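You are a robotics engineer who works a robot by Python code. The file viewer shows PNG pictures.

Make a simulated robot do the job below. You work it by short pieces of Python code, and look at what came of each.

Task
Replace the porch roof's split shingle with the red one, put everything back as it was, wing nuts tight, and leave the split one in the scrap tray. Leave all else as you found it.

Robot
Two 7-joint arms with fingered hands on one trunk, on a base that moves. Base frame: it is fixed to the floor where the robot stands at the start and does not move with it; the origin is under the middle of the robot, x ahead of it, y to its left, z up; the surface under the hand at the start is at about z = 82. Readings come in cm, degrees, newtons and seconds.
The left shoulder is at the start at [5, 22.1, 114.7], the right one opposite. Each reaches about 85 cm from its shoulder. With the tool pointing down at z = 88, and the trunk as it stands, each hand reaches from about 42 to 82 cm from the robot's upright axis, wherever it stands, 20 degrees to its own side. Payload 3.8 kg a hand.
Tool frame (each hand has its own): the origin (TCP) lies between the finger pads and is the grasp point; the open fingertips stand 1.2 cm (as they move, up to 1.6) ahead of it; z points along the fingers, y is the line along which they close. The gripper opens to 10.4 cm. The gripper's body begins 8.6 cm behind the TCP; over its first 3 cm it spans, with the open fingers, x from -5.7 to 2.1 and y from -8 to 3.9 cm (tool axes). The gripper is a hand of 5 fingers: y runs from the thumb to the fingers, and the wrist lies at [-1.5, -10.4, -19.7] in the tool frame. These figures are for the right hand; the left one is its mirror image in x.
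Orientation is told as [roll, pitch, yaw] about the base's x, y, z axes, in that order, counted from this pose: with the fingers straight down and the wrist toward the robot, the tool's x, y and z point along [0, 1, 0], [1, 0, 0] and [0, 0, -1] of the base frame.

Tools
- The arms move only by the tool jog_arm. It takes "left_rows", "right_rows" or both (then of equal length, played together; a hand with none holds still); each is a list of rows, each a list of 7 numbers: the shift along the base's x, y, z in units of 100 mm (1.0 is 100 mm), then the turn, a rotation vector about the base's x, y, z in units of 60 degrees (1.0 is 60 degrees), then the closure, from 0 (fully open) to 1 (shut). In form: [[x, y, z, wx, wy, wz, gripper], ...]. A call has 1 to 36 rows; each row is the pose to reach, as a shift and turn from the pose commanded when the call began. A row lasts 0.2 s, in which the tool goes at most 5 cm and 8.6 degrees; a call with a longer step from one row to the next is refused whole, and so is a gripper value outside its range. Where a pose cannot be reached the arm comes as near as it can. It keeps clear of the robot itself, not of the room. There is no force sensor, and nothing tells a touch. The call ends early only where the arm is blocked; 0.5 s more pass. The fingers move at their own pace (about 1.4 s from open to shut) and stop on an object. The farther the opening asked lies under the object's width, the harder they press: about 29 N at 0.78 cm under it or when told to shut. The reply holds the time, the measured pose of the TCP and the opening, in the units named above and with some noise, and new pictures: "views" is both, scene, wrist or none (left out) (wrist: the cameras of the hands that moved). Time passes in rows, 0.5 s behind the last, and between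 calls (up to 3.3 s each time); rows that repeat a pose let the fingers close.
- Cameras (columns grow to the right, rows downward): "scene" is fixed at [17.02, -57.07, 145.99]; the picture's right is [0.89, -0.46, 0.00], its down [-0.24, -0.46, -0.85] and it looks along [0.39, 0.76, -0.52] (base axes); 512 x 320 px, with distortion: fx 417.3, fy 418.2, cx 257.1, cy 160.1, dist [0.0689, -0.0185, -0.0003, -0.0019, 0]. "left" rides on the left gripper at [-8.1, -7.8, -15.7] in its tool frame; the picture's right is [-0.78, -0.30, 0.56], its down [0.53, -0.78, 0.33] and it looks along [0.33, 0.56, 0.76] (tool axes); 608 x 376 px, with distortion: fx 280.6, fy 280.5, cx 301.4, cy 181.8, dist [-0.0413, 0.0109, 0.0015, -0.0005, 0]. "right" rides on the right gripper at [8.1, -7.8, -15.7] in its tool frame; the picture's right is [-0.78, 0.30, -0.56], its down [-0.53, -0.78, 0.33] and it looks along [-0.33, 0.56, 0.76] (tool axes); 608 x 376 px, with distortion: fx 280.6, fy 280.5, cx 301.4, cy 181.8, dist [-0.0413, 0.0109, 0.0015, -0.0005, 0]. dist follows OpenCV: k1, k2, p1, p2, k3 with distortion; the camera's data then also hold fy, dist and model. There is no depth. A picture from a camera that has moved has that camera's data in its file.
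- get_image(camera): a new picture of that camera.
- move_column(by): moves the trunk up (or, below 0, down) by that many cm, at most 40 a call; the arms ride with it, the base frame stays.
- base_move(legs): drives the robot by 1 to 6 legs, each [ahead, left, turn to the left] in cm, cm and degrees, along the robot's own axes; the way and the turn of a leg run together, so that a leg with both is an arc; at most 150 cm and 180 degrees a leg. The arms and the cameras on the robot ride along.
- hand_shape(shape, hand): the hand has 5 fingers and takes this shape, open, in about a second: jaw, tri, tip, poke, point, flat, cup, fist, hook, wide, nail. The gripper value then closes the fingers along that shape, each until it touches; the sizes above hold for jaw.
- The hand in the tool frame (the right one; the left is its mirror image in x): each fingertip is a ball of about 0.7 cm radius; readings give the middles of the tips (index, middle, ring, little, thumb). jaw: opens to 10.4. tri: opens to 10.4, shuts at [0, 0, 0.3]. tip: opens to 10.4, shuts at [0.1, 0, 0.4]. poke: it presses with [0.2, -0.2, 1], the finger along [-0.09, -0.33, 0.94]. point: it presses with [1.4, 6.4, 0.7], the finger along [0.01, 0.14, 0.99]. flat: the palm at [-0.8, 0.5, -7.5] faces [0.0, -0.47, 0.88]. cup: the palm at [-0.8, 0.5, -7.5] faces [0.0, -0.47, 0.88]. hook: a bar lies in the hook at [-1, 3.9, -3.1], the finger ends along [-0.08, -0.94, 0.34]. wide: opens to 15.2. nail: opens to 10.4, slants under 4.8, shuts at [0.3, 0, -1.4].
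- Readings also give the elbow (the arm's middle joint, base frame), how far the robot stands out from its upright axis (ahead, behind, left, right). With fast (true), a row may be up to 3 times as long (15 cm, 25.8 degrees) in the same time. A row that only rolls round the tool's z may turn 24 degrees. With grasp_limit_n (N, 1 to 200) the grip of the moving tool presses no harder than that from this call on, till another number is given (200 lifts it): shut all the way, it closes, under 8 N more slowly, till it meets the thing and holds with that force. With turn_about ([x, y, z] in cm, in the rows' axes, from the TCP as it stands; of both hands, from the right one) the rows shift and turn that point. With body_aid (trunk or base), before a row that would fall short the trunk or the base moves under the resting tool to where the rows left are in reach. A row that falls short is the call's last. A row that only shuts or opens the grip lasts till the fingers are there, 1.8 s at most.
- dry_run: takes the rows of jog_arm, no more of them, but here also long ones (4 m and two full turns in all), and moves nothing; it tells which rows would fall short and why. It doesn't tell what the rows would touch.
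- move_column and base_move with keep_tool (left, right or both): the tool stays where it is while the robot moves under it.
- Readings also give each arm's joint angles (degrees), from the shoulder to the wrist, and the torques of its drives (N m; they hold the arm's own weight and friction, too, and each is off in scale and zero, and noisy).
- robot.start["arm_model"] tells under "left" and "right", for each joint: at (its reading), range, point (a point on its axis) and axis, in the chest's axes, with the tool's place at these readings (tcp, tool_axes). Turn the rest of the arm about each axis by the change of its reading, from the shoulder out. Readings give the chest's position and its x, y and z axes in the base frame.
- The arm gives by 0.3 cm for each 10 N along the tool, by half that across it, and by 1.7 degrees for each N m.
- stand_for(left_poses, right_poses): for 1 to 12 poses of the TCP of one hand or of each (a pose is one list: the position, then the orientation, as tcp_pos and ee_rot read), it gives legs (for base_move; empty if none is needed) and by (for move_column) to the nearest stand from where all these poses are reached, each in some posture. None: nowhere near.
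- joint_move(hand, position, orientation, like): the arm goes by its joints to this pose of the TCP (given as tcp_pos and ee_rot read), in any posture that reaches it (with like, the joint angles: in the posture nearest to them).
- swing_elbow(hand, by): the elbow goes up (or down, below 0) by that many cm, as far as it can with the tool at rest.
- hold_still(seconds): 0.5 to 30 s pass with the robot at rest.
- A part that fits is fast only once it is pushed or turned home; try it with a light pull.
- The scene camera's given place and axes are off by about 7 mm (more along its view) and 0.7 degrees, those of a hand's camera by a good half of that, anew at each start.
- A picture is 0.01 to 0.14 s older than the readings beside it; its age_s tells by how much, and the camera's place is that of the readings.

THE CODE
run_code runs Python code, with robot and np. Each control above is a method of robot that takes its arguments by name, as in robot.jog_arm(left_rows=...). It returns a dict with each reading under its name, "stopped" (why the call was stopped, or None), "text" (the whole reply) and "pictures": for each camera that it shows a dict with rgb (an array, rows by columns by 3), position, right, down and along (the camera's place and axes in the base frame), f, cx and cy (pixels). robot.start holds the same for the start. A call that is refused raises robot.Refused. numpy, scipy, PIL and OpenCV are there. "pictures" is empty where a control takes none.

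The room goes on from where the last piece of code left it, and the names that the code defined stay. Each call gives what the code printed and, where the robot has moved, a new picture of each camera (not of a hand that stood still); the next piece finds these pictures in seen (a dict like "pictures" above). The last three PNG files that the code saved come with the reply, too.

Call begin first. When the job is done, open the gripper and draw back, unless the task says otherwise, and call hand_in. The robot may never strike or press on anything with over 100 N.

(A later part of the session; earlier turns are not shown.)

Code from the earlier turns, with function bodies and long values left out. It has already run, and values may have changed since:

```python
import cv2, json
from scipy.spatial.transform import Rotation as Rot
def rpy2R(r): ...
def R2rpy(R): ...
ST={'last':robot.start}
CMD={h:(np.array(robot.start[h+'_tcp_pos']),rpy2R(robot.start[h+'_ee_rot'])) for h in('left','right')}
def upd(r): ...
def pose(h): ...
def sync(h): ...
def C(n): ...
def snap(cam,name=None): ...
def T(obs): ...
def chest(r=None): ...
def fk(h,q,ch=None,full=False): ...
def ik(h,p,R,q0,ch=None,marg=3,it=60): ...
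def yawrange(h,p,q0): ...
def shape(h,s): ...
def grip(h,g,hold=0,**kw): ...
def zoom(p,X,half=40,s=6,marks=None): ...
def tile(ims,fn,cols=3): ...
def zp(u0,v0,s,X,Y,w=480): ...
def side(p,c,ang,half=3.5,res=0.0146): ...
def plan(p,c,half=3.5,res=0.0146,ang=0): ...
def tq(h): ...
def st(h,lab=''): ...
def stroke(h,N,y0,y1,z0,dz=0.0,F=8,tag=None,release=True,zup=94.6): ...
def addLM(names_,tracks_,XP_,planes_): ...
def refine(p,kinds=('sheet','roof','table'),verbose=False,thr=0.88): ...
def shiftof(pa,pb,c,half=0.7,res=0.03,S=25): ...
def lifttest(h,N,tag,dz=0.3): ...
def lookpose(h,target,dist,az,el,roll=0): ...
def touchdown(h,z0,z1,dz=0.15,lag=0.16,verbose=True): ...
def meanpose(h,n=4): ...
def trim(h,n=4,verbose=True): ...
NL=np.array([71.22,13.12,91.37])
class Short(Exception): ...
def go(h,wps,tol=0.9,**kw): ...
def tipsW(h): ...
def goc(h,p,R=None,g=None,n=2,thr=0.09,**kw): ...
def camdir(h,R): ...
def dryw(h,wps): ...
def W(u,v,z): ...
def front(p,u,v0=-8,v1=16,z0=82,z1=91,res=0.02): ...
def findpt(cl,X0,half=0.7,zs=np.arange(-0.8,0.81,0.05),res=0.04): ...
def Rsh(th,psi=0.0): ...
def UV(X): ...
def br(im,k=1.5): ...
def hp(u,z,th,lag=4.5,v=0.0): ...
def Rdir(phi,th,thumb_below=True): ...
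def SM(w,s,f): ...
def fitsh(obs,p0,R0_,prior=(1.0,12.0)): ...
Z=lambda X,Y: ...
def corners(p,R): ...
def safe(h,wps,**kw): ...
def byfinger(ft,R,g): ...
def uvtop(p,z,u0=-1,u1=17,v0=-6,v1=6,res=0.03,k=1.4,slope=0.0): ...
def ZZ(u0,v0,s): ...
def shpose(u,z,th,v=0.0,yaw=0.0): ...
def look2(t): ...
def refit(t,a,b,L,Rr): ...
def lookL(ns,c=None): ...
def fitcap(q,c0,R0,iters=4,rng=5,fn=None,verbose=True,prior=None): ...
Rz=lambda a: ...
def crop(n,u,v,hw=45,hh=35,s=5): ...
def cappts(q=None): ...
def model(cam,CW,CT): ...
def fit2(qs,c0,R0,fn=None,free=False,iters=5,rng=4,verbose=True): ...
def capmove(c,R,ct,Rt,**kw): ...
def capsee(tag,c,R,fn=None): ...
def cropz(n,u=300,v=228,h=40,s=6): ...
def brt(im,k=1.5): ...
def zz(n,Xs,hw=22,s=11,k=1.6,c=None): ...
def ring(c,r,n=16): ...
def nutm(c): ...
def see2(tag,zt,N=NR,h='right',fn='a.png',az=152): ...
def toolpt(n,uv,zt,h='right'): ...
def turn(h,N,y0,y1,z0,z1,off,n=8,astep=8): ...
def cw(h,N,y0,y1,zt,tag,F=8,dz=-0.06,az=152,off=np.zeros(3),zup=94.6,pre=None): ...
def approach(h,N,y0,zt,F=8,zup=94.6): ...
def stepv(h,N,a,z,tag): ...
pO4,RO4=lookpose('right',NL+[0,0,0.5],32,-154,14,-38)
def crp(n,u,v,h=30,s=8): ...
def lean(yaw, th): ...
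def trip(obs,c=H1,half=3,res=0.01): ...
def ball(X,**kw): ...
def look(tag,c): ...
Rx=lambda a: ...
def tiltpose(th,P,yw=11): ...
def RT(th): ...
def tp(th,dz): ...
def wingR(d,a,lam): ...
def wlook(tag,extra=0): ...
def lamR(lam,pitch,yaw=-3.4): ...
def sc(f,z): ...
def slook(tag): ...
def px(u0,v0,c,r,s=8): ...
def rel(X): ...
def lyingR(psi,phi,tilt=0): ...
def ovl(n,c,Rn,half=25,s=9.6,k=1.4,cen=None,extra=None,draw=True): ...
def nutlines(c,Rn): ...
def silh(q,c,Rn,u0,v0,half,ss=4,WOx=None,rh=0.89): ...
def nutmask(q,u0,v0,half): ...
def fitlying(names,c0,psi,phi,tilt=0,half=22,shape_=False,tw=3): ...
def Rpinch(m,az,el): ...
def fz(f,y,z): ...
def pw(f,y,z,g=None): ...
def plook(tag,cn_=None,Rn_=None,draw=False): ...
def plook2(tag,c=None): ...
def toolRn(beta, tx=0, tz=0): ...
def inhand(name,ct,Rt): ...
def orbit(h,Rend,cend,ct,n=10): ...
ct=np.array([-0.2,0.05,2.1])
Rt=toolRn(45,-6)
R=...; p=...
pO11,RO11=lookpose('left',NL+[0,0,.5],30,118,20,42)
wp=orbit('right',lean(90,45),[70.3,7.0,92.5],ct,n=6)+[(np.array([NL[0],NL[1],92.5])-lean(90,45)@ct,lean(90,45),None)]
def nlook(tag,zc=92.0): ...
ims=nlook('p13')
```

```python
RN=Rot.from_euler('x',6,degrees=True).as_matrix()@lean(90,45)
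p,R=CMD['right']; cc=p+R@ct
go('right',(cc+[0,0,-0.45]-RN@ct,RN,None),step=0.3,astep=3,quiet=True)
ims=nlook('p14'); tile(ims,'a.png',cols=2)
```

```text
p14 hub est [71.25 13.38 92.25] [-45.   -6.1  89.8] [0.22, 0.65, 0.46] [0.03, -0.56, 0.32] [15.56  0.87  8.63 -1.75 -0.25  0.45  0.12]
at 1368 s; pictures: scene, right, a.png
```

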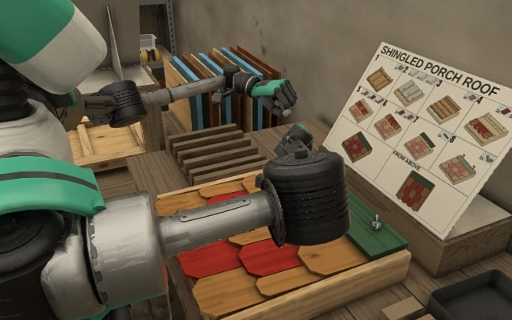

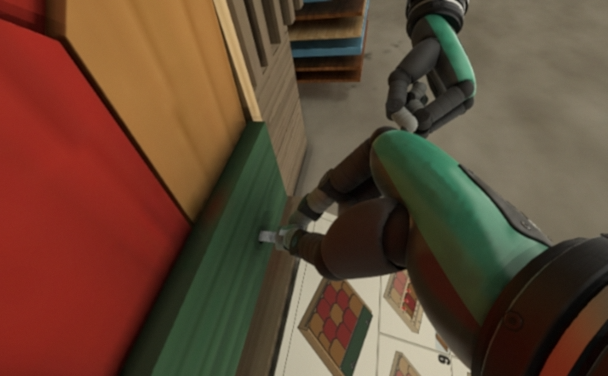

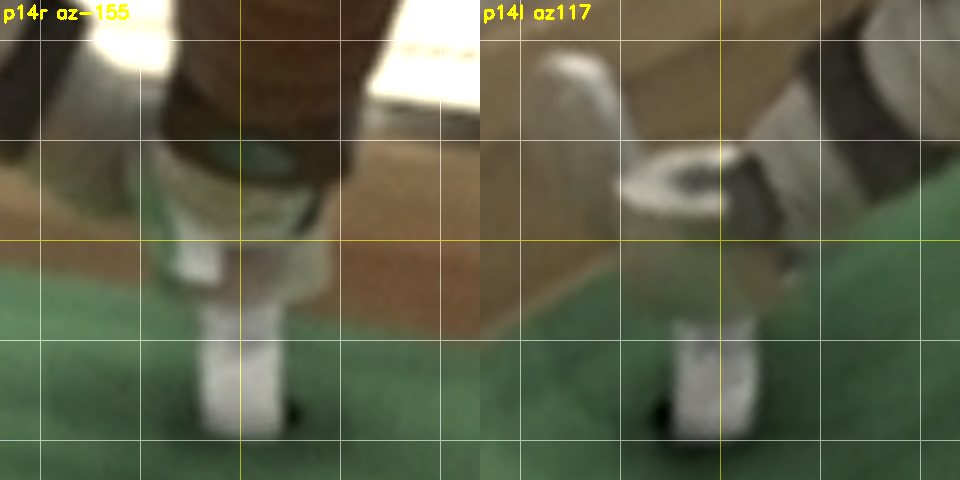

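```python
p,R=CMD['right']
go('right',(p+[-0.06,-0.04,-0.3],None,None),step=0.15,quiet=True); ims=nlook('p15')
tile(ims,'a.png',cols=2)
```

```text
p15 hub est [71.21 13.18 91.87] [-45.2  -6.1  89.7] [0.22, 0.65, 0.46] [0.03, -0.56, 0.32] [15.91  0.79  8.6  -1.98 -0.17  0.57  0.  ]
at 1369 s; pictures: scene, right, a.png
```

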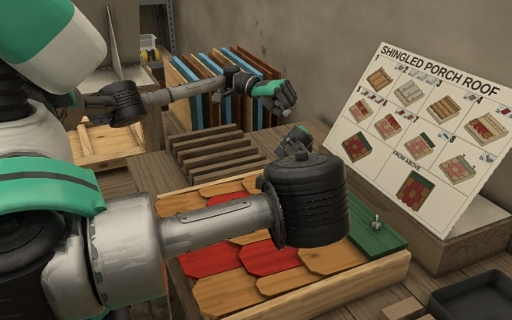

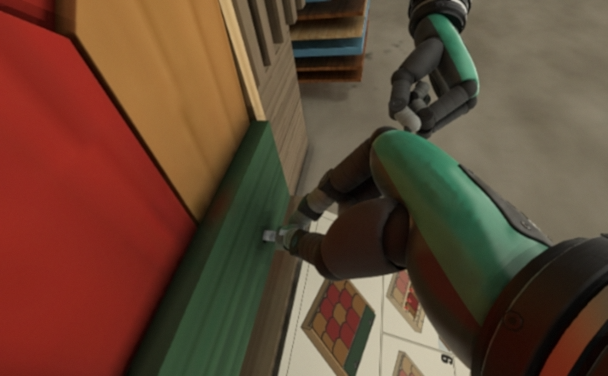

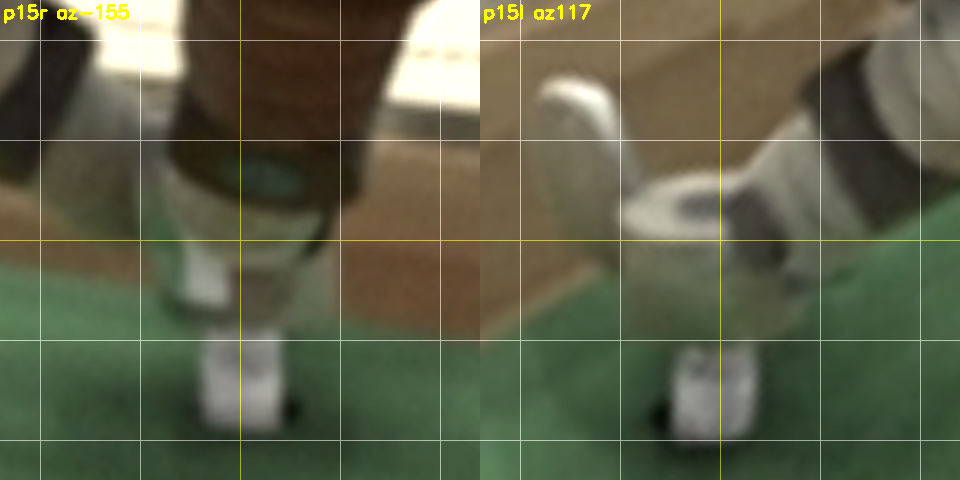

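```python
p,R=CMD['right']
go('right',(p+[-0.04,0.01,-0.25],None,None),step=0.15,quiet=True); ims=nlook('p16')
go('right',(p+[-0.04,0.01,-0.5],None,None),step=0.15,quiet=True); ims+=nlook('p17')
tile(ims,'a.png',cols=2)
```

```text
p16 hub est [71.26 13.21 91.61] [-45.1  -6.3  89.9] [0.22, 0.65, 0.46] [0.03, -0.56, 0.32] [15.48  0.29  8.12 -1.82 -0.23  0.59 -0.06]
p17 hub est [71.1  13.23 91.28] [-45.1  -6.1  89.7] [0.15, 0.64, 0.51] [0.1, -0.69, 0.27] [16.37  1.19  8.87 -2.1  -0.33  0.36 -0.02]
at 1370 s; pictures: scene, right, a.png
```

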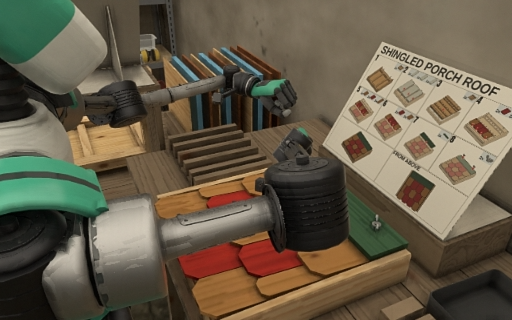

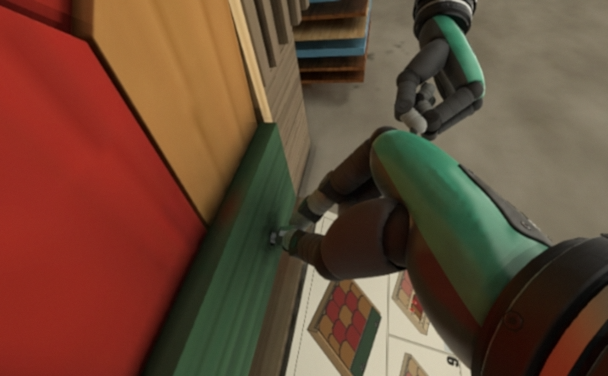

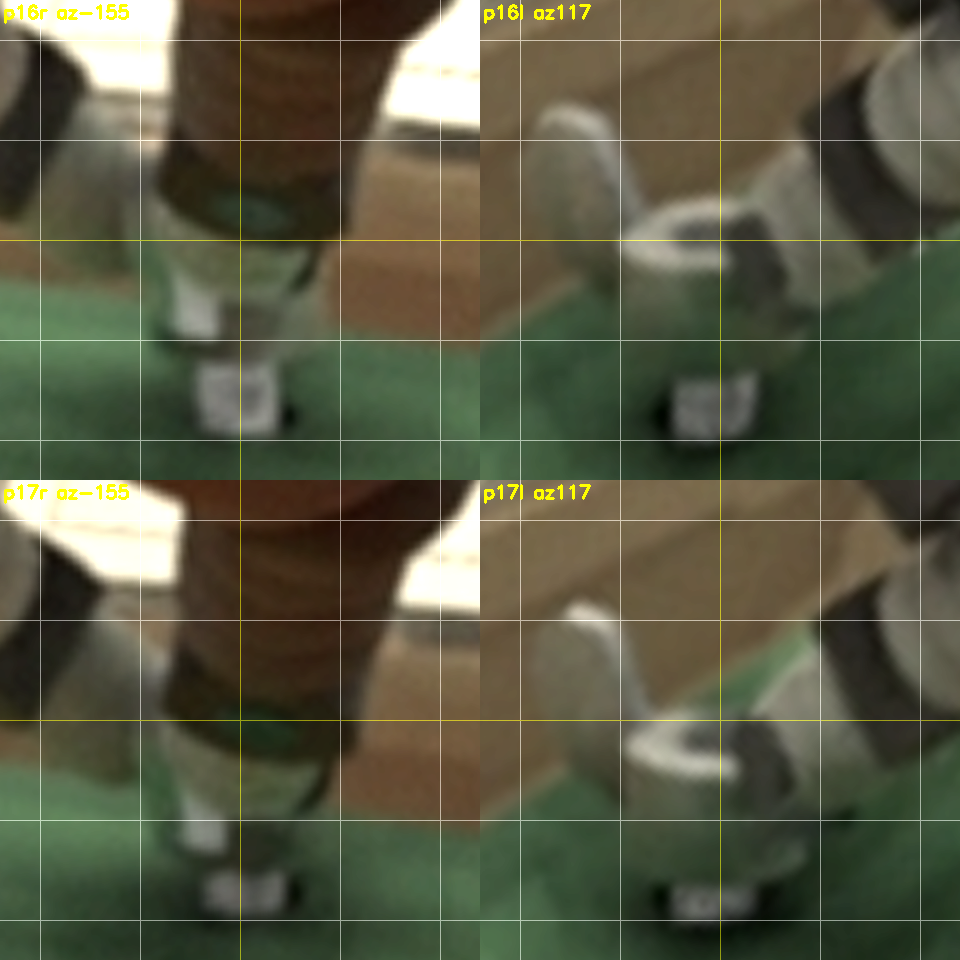

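```python
p,R=CMD['right']
go('right',(p+[0,0,0.06],None,None),quiet=True)
grip('right',0.8,hold=3); ims=nlook('p18')
go('right',(p-R[:,2]*4,None,None),step=1,quiet=True); ims+=nlook('p19')
tile(ims,'a.png',cols=2)
```

```text
p18 hub est [71.31 13.25 91.35] [-45.1  -6.1  89.8] [0.07, 1.8, 0.42] [0.01, -1.81, 0.24] [16.13  1.04  8.15 -1.79 -0.18  0.55  0.04]
p19 hub est [68.29 12.99 94.2 ] [-45.3  -6.3  89.8] [0.07, 1.8, 0.42] [0.01, -1.81, 0.24] [15.76  0.    8.15 -2.   -0.18  0.54  0.03]
at 1374 s; pictures: scene, right, a.png
```

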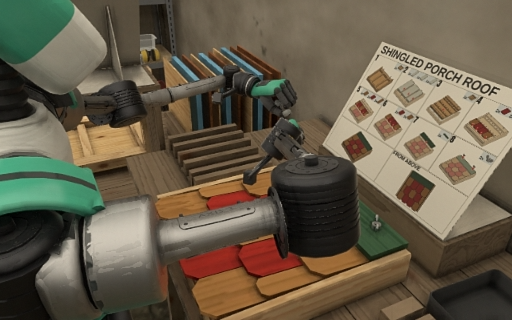

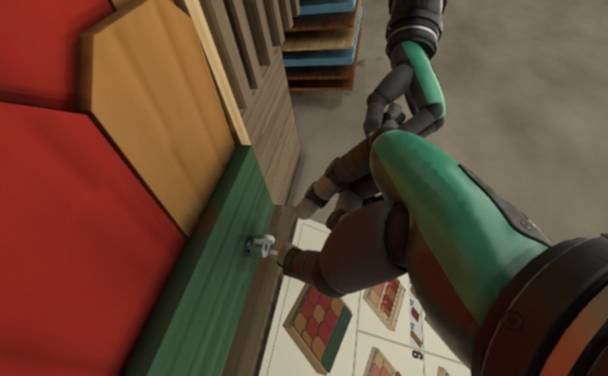

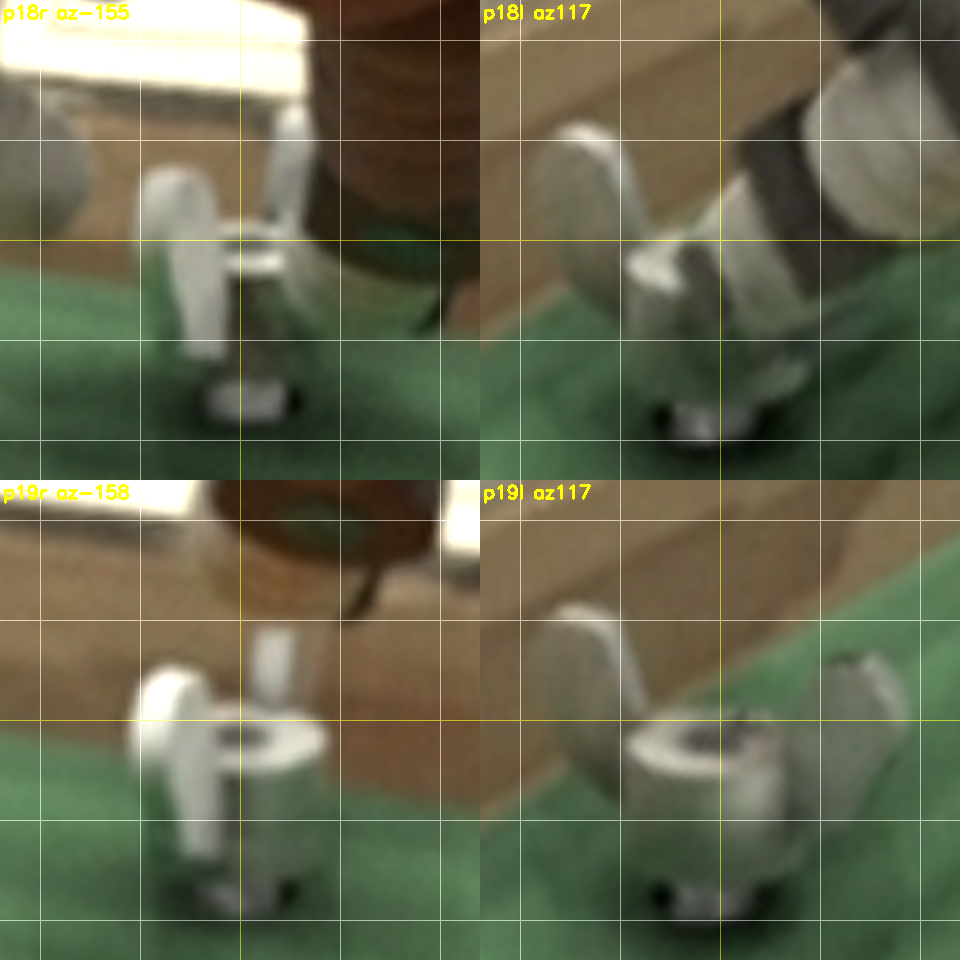

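```python
safe('right',[([64,6,101],None,None),([60,-8,106],lean(60,20),None)],quiet=True)
safe('left',[([68,27,106],None,None),([66,22,106],rpy2R([0,-15,-30]),None)],quiet=True)
r=upd(robot.base_move(legs=[[1.7,0.8,0.1]])); sync('left'); sync('right'); print(r['text'])
print(pO4,R2rpy(RO4))
```

```text
time: 1380.1
left_tcp_pos: [67.89, 23.17, 105.83]
left_ee_rot: [-0.2, -15.0, -29.8]
left_grip_width: 0.0
left_shape: fist
left_fingertips: [[-0.49, -0.52, -5.78], [0.96, -0.64, -5.72], [2.48, -0.89, -6.27], [3.74, -1.0, -6.77], [-1.98, 1.8, -1.94]]
left_joint angles: [79.1, 64.9, -57.9, 102.7, 81.1, -55.1, 5.9]
left_joint torques: [13.17, 3.34, 7.69, 1.2, 0.02, 0.75, -0.08]
left_elbow: [27.8, 47.47, 113.04]
right_tcp_pos: [61.92, -6.99, 105.93]
right_ee_rot: [-19.9, 0.2, 60.2]
right_grip_width: 2.09
right_shape: tip
right_fingertips: [[0.07, 1.8, 0.42], [-0.84, -0.4, -4.67], [-2.49, -0.66, -5.48], [-3.71, -0.88, -6.22], [0.01, -1.81, 0.24]]
right_joint angles: [128.0, 44.8, -110.1, 110.4, 89.0, -48.8, 3.1]
right_joint torques: [13.27, -1.4, 8.08, -3.2, -0.15, 0.52, -0.09]
right_elbow: [33.75, -40.78, 126.79]
trunk travel left (down, up): [-23.9, 21.8]
robot x, y, heading: [9.03, -0.0, 0.3]
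stands out: [62.2, 38.2, 55.0, 47.9]
chest position: [9.75, -0.01, 116.64]
chest axes: [[0.9919, 0.0012, -0.1269], [-0.0013, 1.0, -0.0008], [0.1269, 0.0009, 0.9919]]
[62.50755762 -0.46582868 97.48887881] [ -9.89820853 -53.42380151  33.87690075]
at 1380 s; pictures: scene, right, left
```

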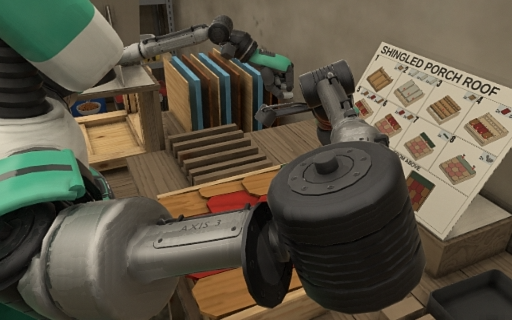

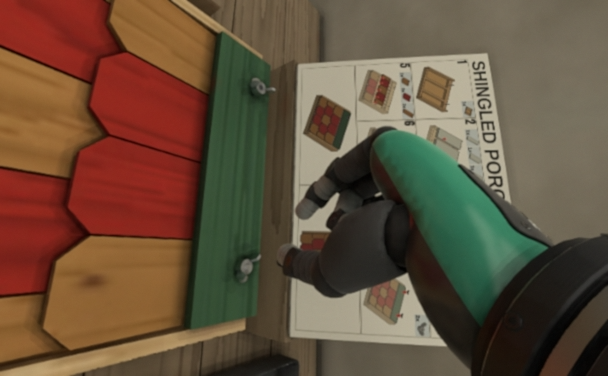

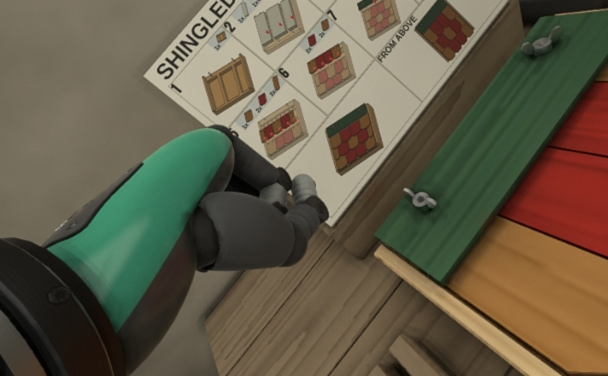

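```python
shape('right','fist')
safe('right',[(pO4+[-1,-3,8],RO4,None),(pO4,None,None)],quiet=True); print(ST['last']['right_elbow'],ST['last']['right_joint angles'])
shape('left','tri')
safe('left',[([69,17,103],rpy2R([0,0,-10]),0.6),([NL[0],NL[1],98],rpy2R([0,0,10]),None)],quiet=True,hold=2)
print(dryw('left',[([NL[0],NL[1],94.6],rpy2R([0,0,50]),None),(None,rpy2R([0,0,92]),None),([NL[0],NL[1],91.9],None,None),(None,rpy2R([0,0,0]),None),(None,rpy2R([0,0,-100]),None)]))
print(ST['last']['left_joint angles'],ST['last']['left_elbow'],ST['last']['left_fingertips'])
ims=see2('q0',91.82,N=NL,h='left',az=-154)
```

```text
[33.97, -42.07, 108.69] [78.8, 48.1, -99.3, 123.3, -33.4, -54.0, 99.6]
every row is in reach
[85.9, 34.8, -72.1, 90.2, 48.0, -83.7, 61.5] [38.74, 36.67, 111.96] [[-0.87, 2.84, 0.45], [0.89, 2.77, 0.36], [2.54, -0.69, -5.52], [3.74, -0.79, -6.17], [0.06, -2.9, 0.35]]
at 1388 s; pictures: scene, right, left, a.png
```

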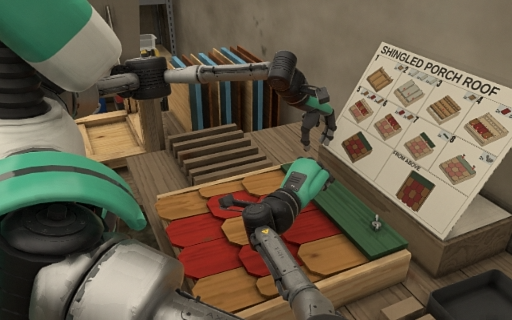

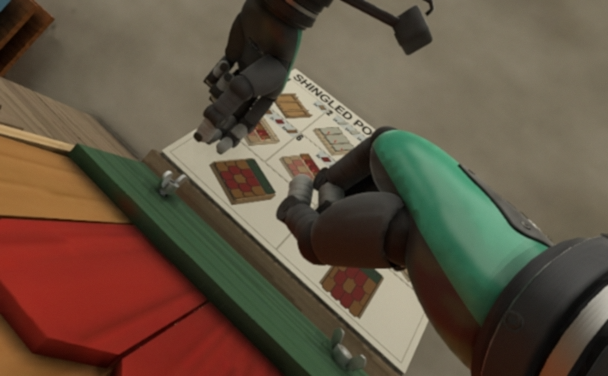

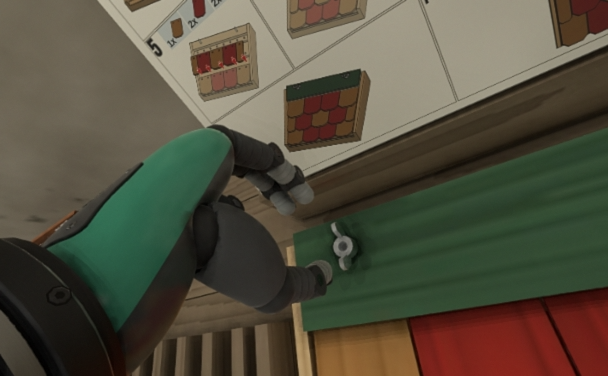

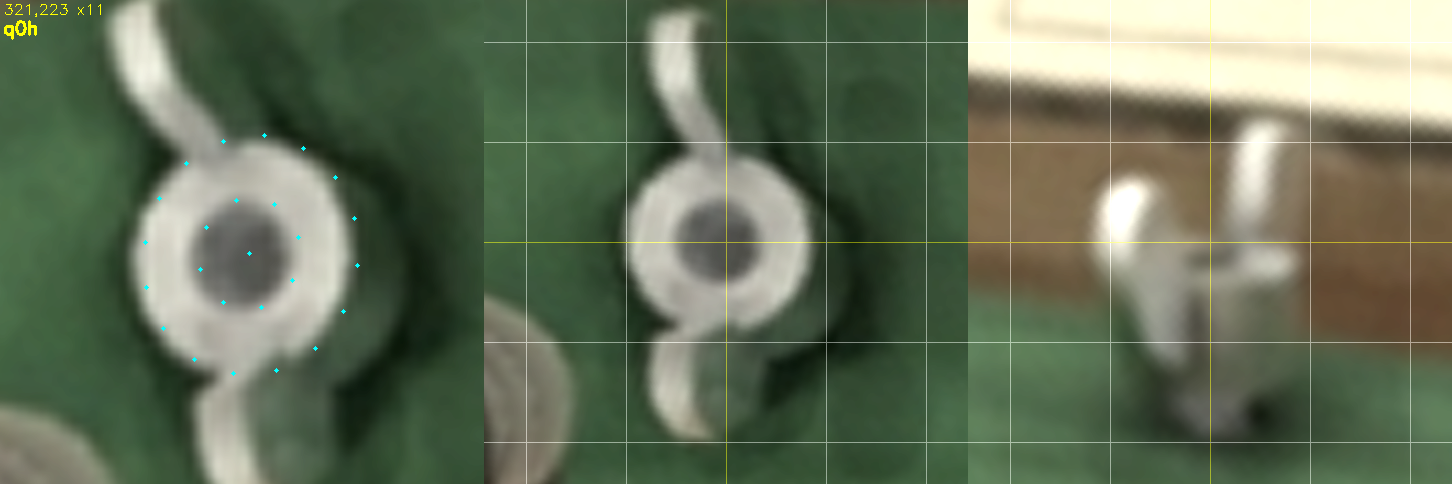

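```python
ims=cw('left',NL,90,-100,91.79,'q1',az=-154,dz=-0.07); tile(ims,'a.png'); print(ST['last']['left_joint angles'],ST['last']['left_elbow'])
```

```text
q1 [71.38, 13.18, 92.18] [0.4, 0.2, -99.7] w 0.63 tq [14.99, -0.72, 2.87, 3.59, 1.03, -1.82, 0.3] tips [[-0.84, 1.12, 0.39], [0.9, 0.77, 0.41], [0.17, -1.3, 0.37]]
[89.0, 18.7, -69.2, 36.1, 107.2, -90.2, -83.2] [41.84, 28.9, 113.28]
at 1403 s; pictures: scene, left, a.png
```

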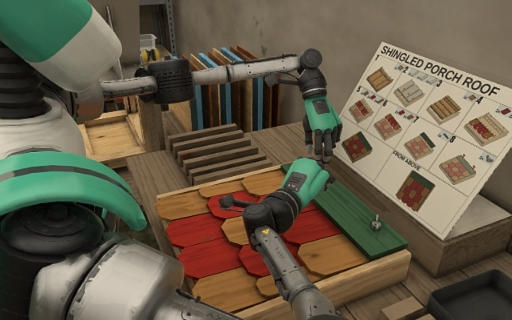

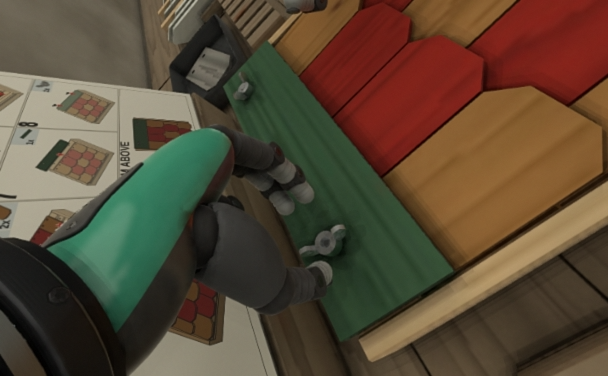

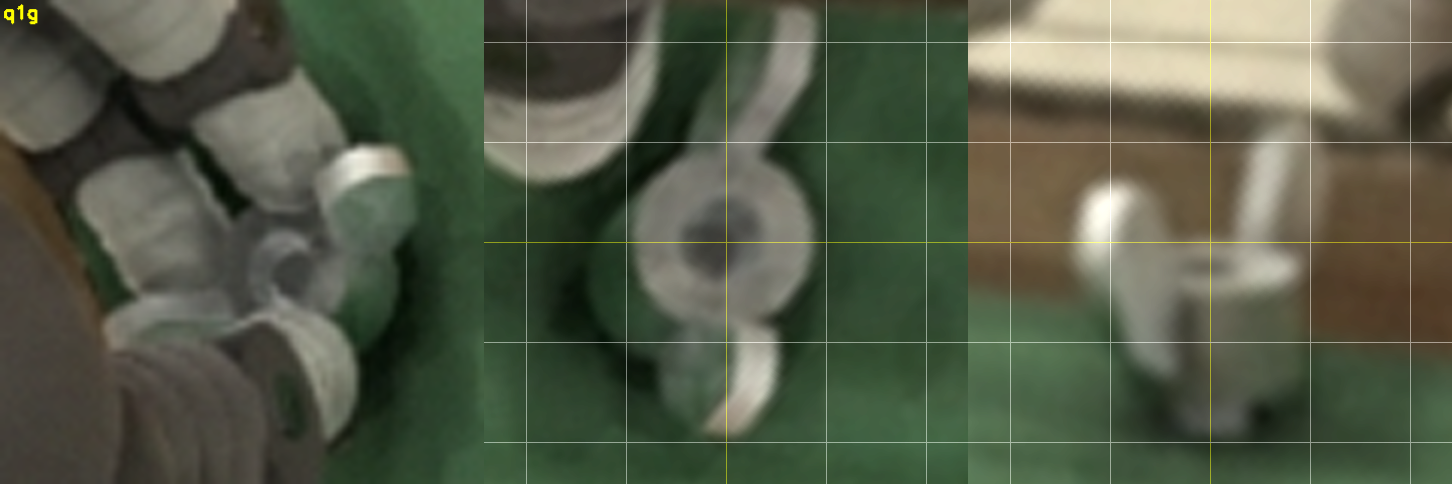

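```python
ims=cw('left',NL,86,-96,91.75,'q2',az=-154); ims+=cw('left',NL,86,-96,91.69,'q3',az=-154); tile(ims,'a.png')
```

```text
q2 [71.21, 13.04, 92.04] [0.0, -0.1, -96.3] w 1.1 tq [18.93, -0.8, 4.52, 2.88, 1.04, 0.04, -0.06] tips [[-0.8, 1.01, 0.22], [0.89, 1.09, 0.29], [0.1, -1.43, 0.27]]
q3 [71.29, 13.19, 92.17] [0.5, 0.0, -96.1] w 0.99 tq [16.98, -1.08, 3.78, 2.83, 1.01, -0.46, 0.01] tips [[-0.92, 1.15, 0.36], [0.77, 1.05, 0.36], [0.02, -1.29, 0.29]]
at 1438 s; pictures: scene, left, a.png
```

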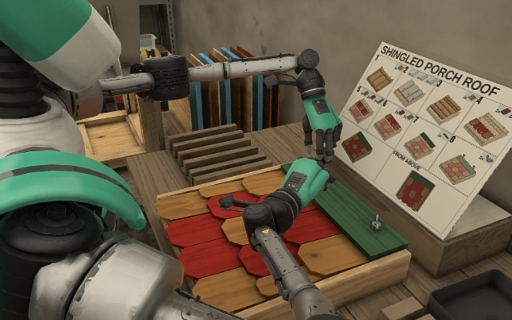

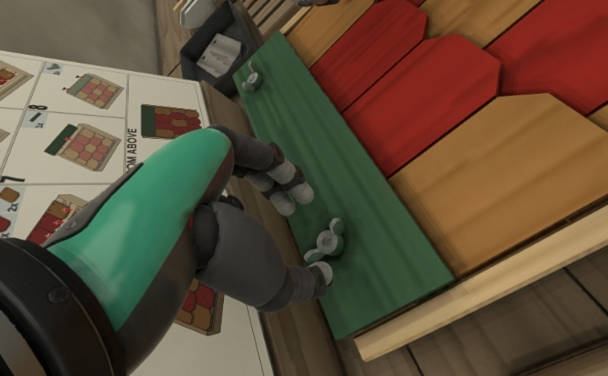

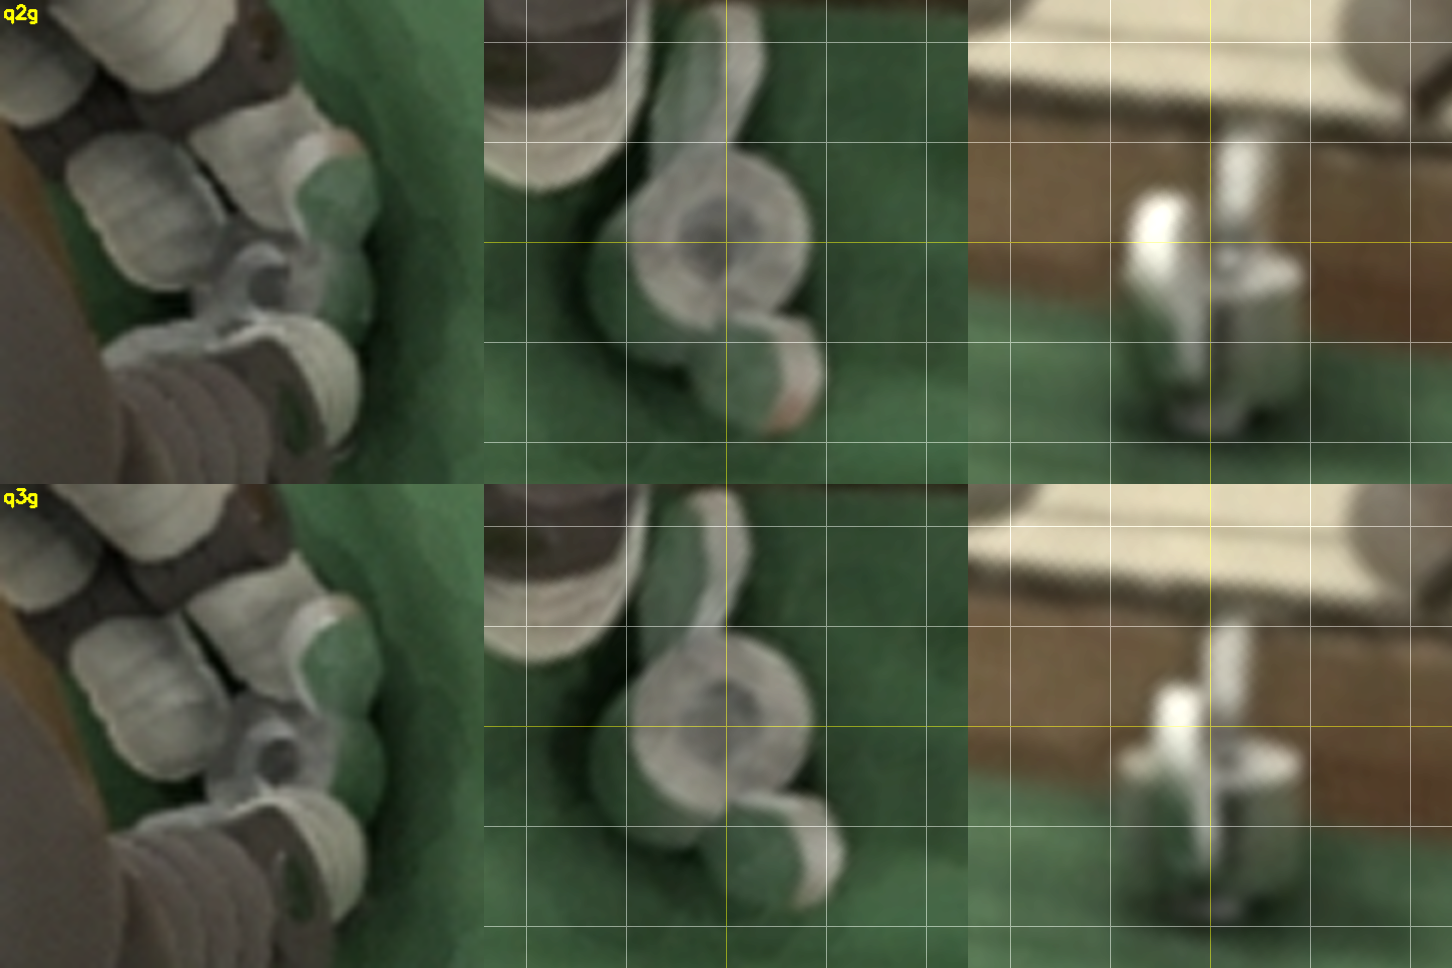

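```python
ims=cw('left',NL,92,-100,91.60,'q4',az=-154); ims+=cw('left',NL,92,-100,91.54,'q5',az=-154); tile(ims,'a.png')
```

```text
q4 [71.23, 13.13, 91.74] [0.2, -0.2, -99.9] w 0.84 tq [18.36, -1.7, 4.02, 2.49, 1.26, -0.37, -0.01] tips [[-0.92, 1.06, 0.46], [0.94, 1.0, 0.26], [0.02, -1.41, 0.29]]
q5 [71.14, 13.0, 91.76] [0.2, -0.4, -100.3] w 1.02 tq [18.58, -1.41, 4.13, 2.39, 1.28, -0.48, 0.01] tips [[-0.87, 1.11, 0.43], [0.88, 0.96, 0.33], [-0.01, -1.48, 0.32]]
at 1473 s; pictures: scene, left, a.png
```

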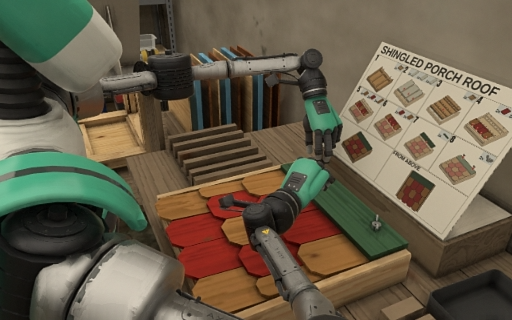

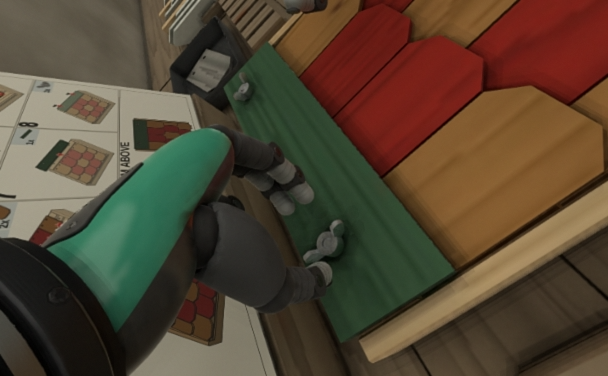

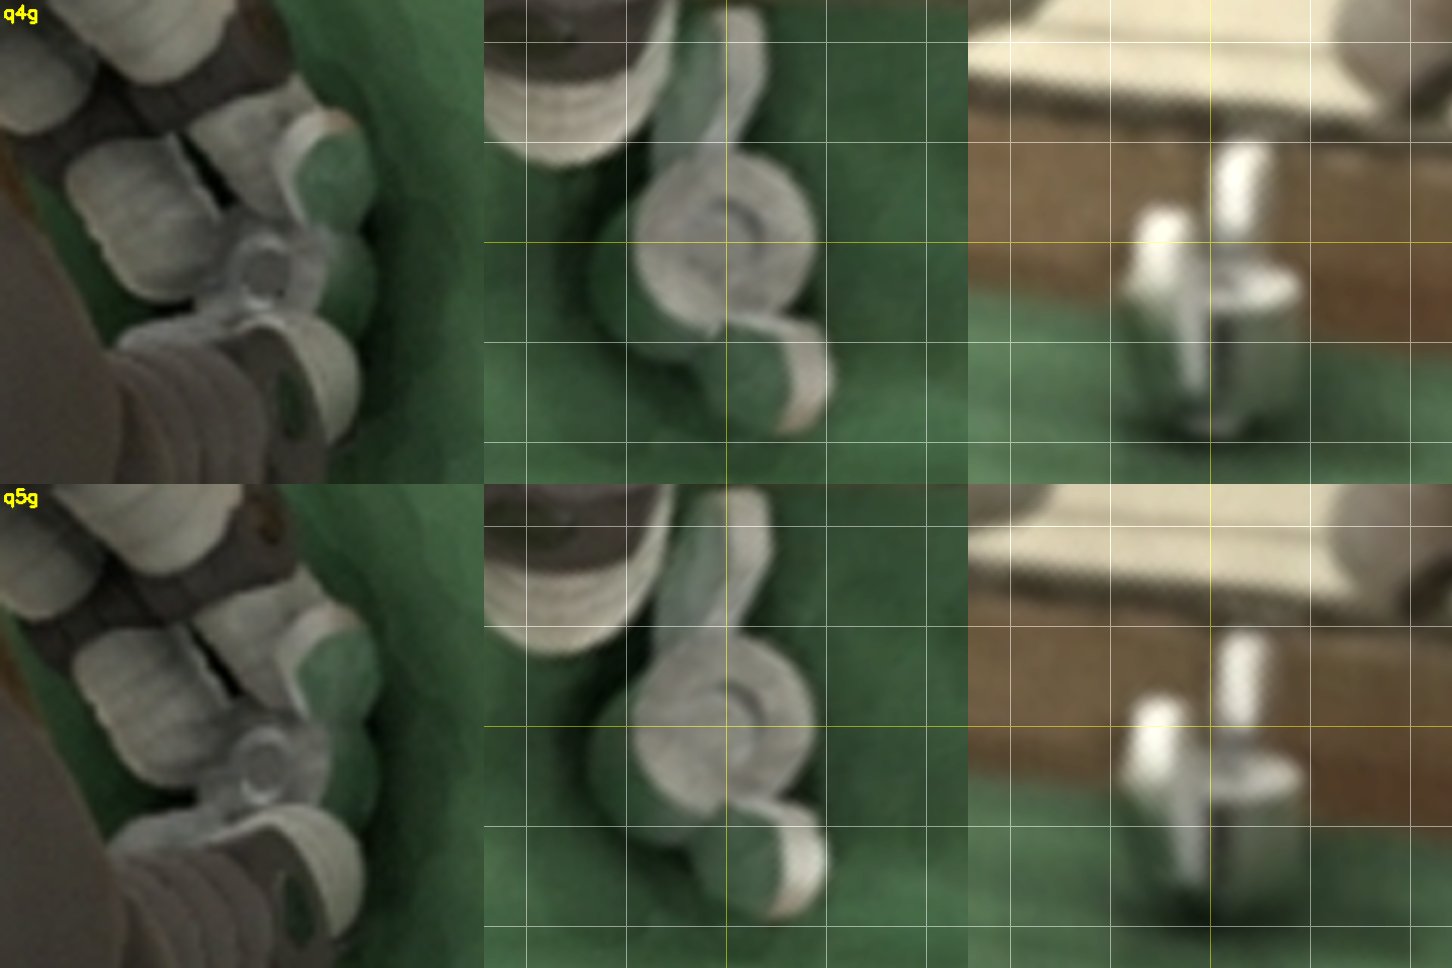

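```python
ims=cw('left',NL,92,-100,91.48,'q6',az=-154); tile(ims,'a.png')
ims+=cw('left',NL,92,-100,91.42,'q7',az=-154); tile(ims,'a.png')
```

```text
q6 [71.26, 13.06, 91.69] [0.1, -0.2, -100.2] w 0.85 tq [18.55, -0.92, 3.81, 1.71, 1.08, -0.69, 0.03] tips [[-0.99, 1.01, 0.35], [0.9, 1.06, 0.24], [0.05, -1.31, 0.29]]
q7 [71.19, 12.93, 91.71] [0.5, -0.4, -99.9] w 0.85 tq [16.81, -1.55, 3.46, 1.27, 0.8, -0.3, -0.09] tips [[-0.79, 0.9, 0.36], [0.97, 0.97, 0.26], [0.0, -1.47, 0.31]]
at 1508 s; pictures: scene, a.png
```

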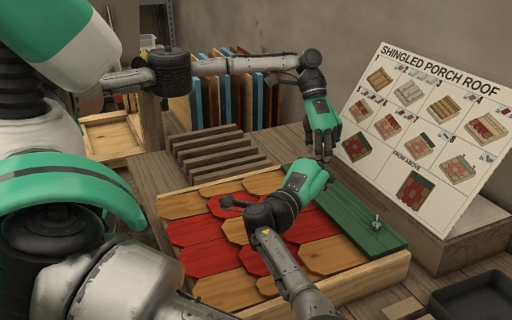

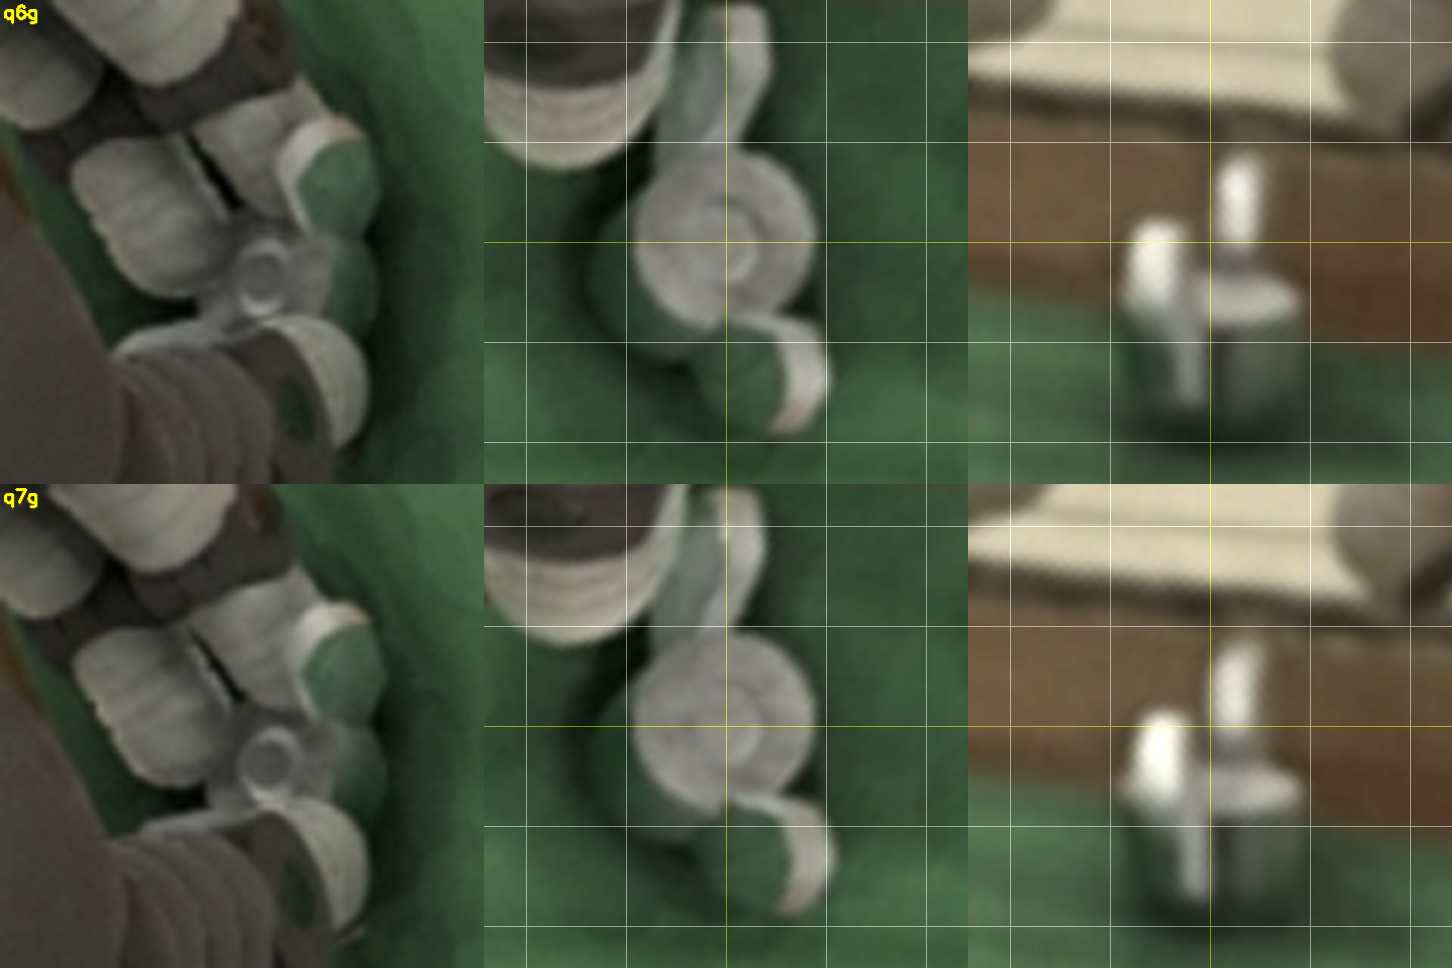

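```python
approach('left',NL,92,91.34,F=8)
ims=[]
for i,a in enumerate([70,40,10,-20,-50,-75]):
    ims.append(stepv('left',NL,a,91.47,f'q8{i}'))
tile(ims,'a.png')
```

```text
q80 [71.02, 13.02, 91.63] [-0.2, -0.2, 69.7] w 1.06 tq [18.43, 1.09, 4.94, -2.25, -0.9, -0.05, 0.02] tips [[-0.92, 1.18, 0.42], [0.9, 0.85, 0.4], [-0.07, -1.3, 0.24]]
q81 [71.04, 13.17, 91.76] [-0.1, 0.1, 39.9] w 1.02 tq [14.56, -1.06, 6.02, -0.68, -0.26, 0.38, -0.12] tips [[-0.92, 1.18, 0.42], [0.87, 0.97, 0.43], [-0.01, -1.2, 0.18]]
q82 [71.07, 13.22, 91.74] [0.0, -0.1, 9.9] w 1.03 tq [13.73, -1.26, 6.17, 0.28, -0.01, 0.74, -0.01] tips [[-0.92, 1.18, 0.42], [0.98, 0.89, 0.4], [0.14, -1.24, 0.19]]
q83 [71.28, 13.04, 91.79] [0.0, 0.0, -20.2] w 1.01 tq [14.06, -2.0, 6.99, 0.79, 0.34, 1.04, 0.02] tips [[-0.72, 1.03, 0.34], [0.87, 0.95, 0.39], [-0.01, -1.32, 0.33]]
q84 [71.31, 13.09, 91.89] [0.5, -0.4, -50.2] w 1.01 tq [12.73, -1.41, 5.7, 1.13, 0.62, -0.05, 0.07] tips [[-0.72, 1.03, 0.34], [0.84, 0.9, 0.36], [-0.03, -1.35, 0.26]]
q85 [71.24, 13.01, 91.92] [0.7, -0.1, -75.0] w 0.77 tq [14.33, 0.14, 4.48, 1.82, 0.57, -0.45, -0.04] tips [[-0.84, 1.04, 0.4], [0.84, 0.9, 0.36], [-0.04, -1.26, 0.29]]
at 1527 s; pictures: scene, left, a.png
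```

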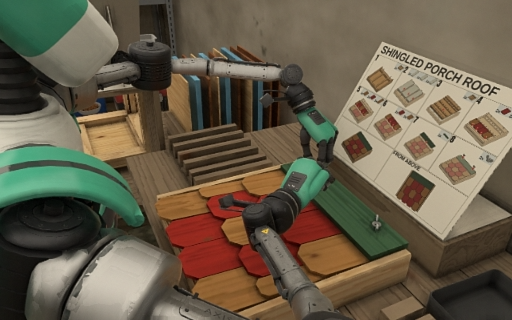

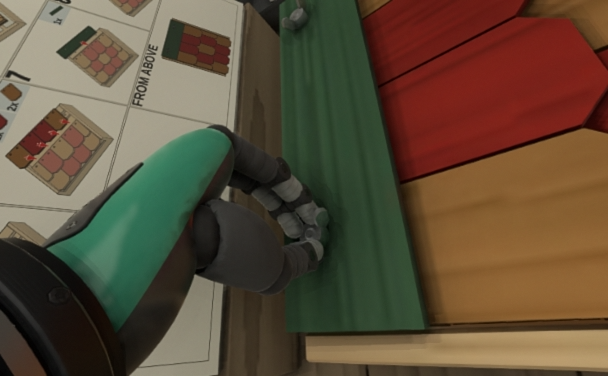

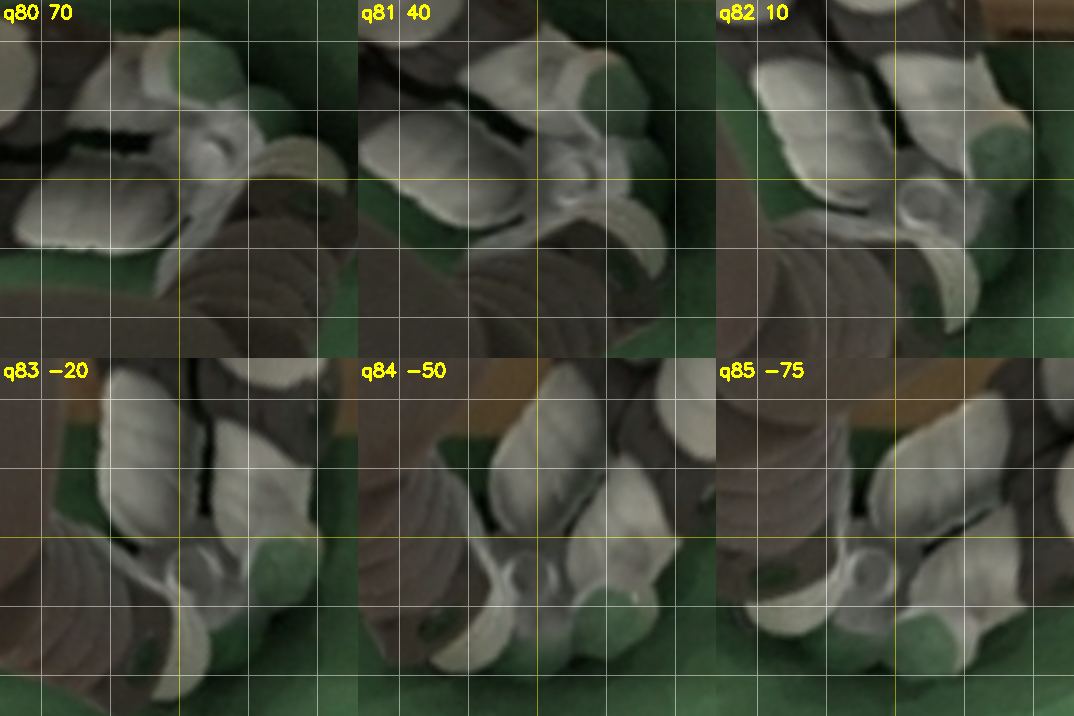

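```python
im=stepv('left',NL,-100,91.47,'q86')
grip('left',0.6,hold=1); go('left',([NL[0],NL[1],94.6],None,None),step=1.5,quiet=True)
ims=see2('q87',91.33,N=NL,h='left',fn=None,az=-154); ims[0]=cv2.resize(im,(484,484)); tile(ims,'a.png')
```

```text
q86 [71.29, 13.07, 91.81] [0.3, 0.1, -100.1] w 1.1 tq [16.47, -0.45, 2.57, 1.54, 0.56, -0.86, -0.05] tips [[-0.9, 1.14, 0.25], [0.87, 0.86, 0.34], [0.06, -1.39, 0.21]]
at 1531 s; pictures: scene, left, a.png
```

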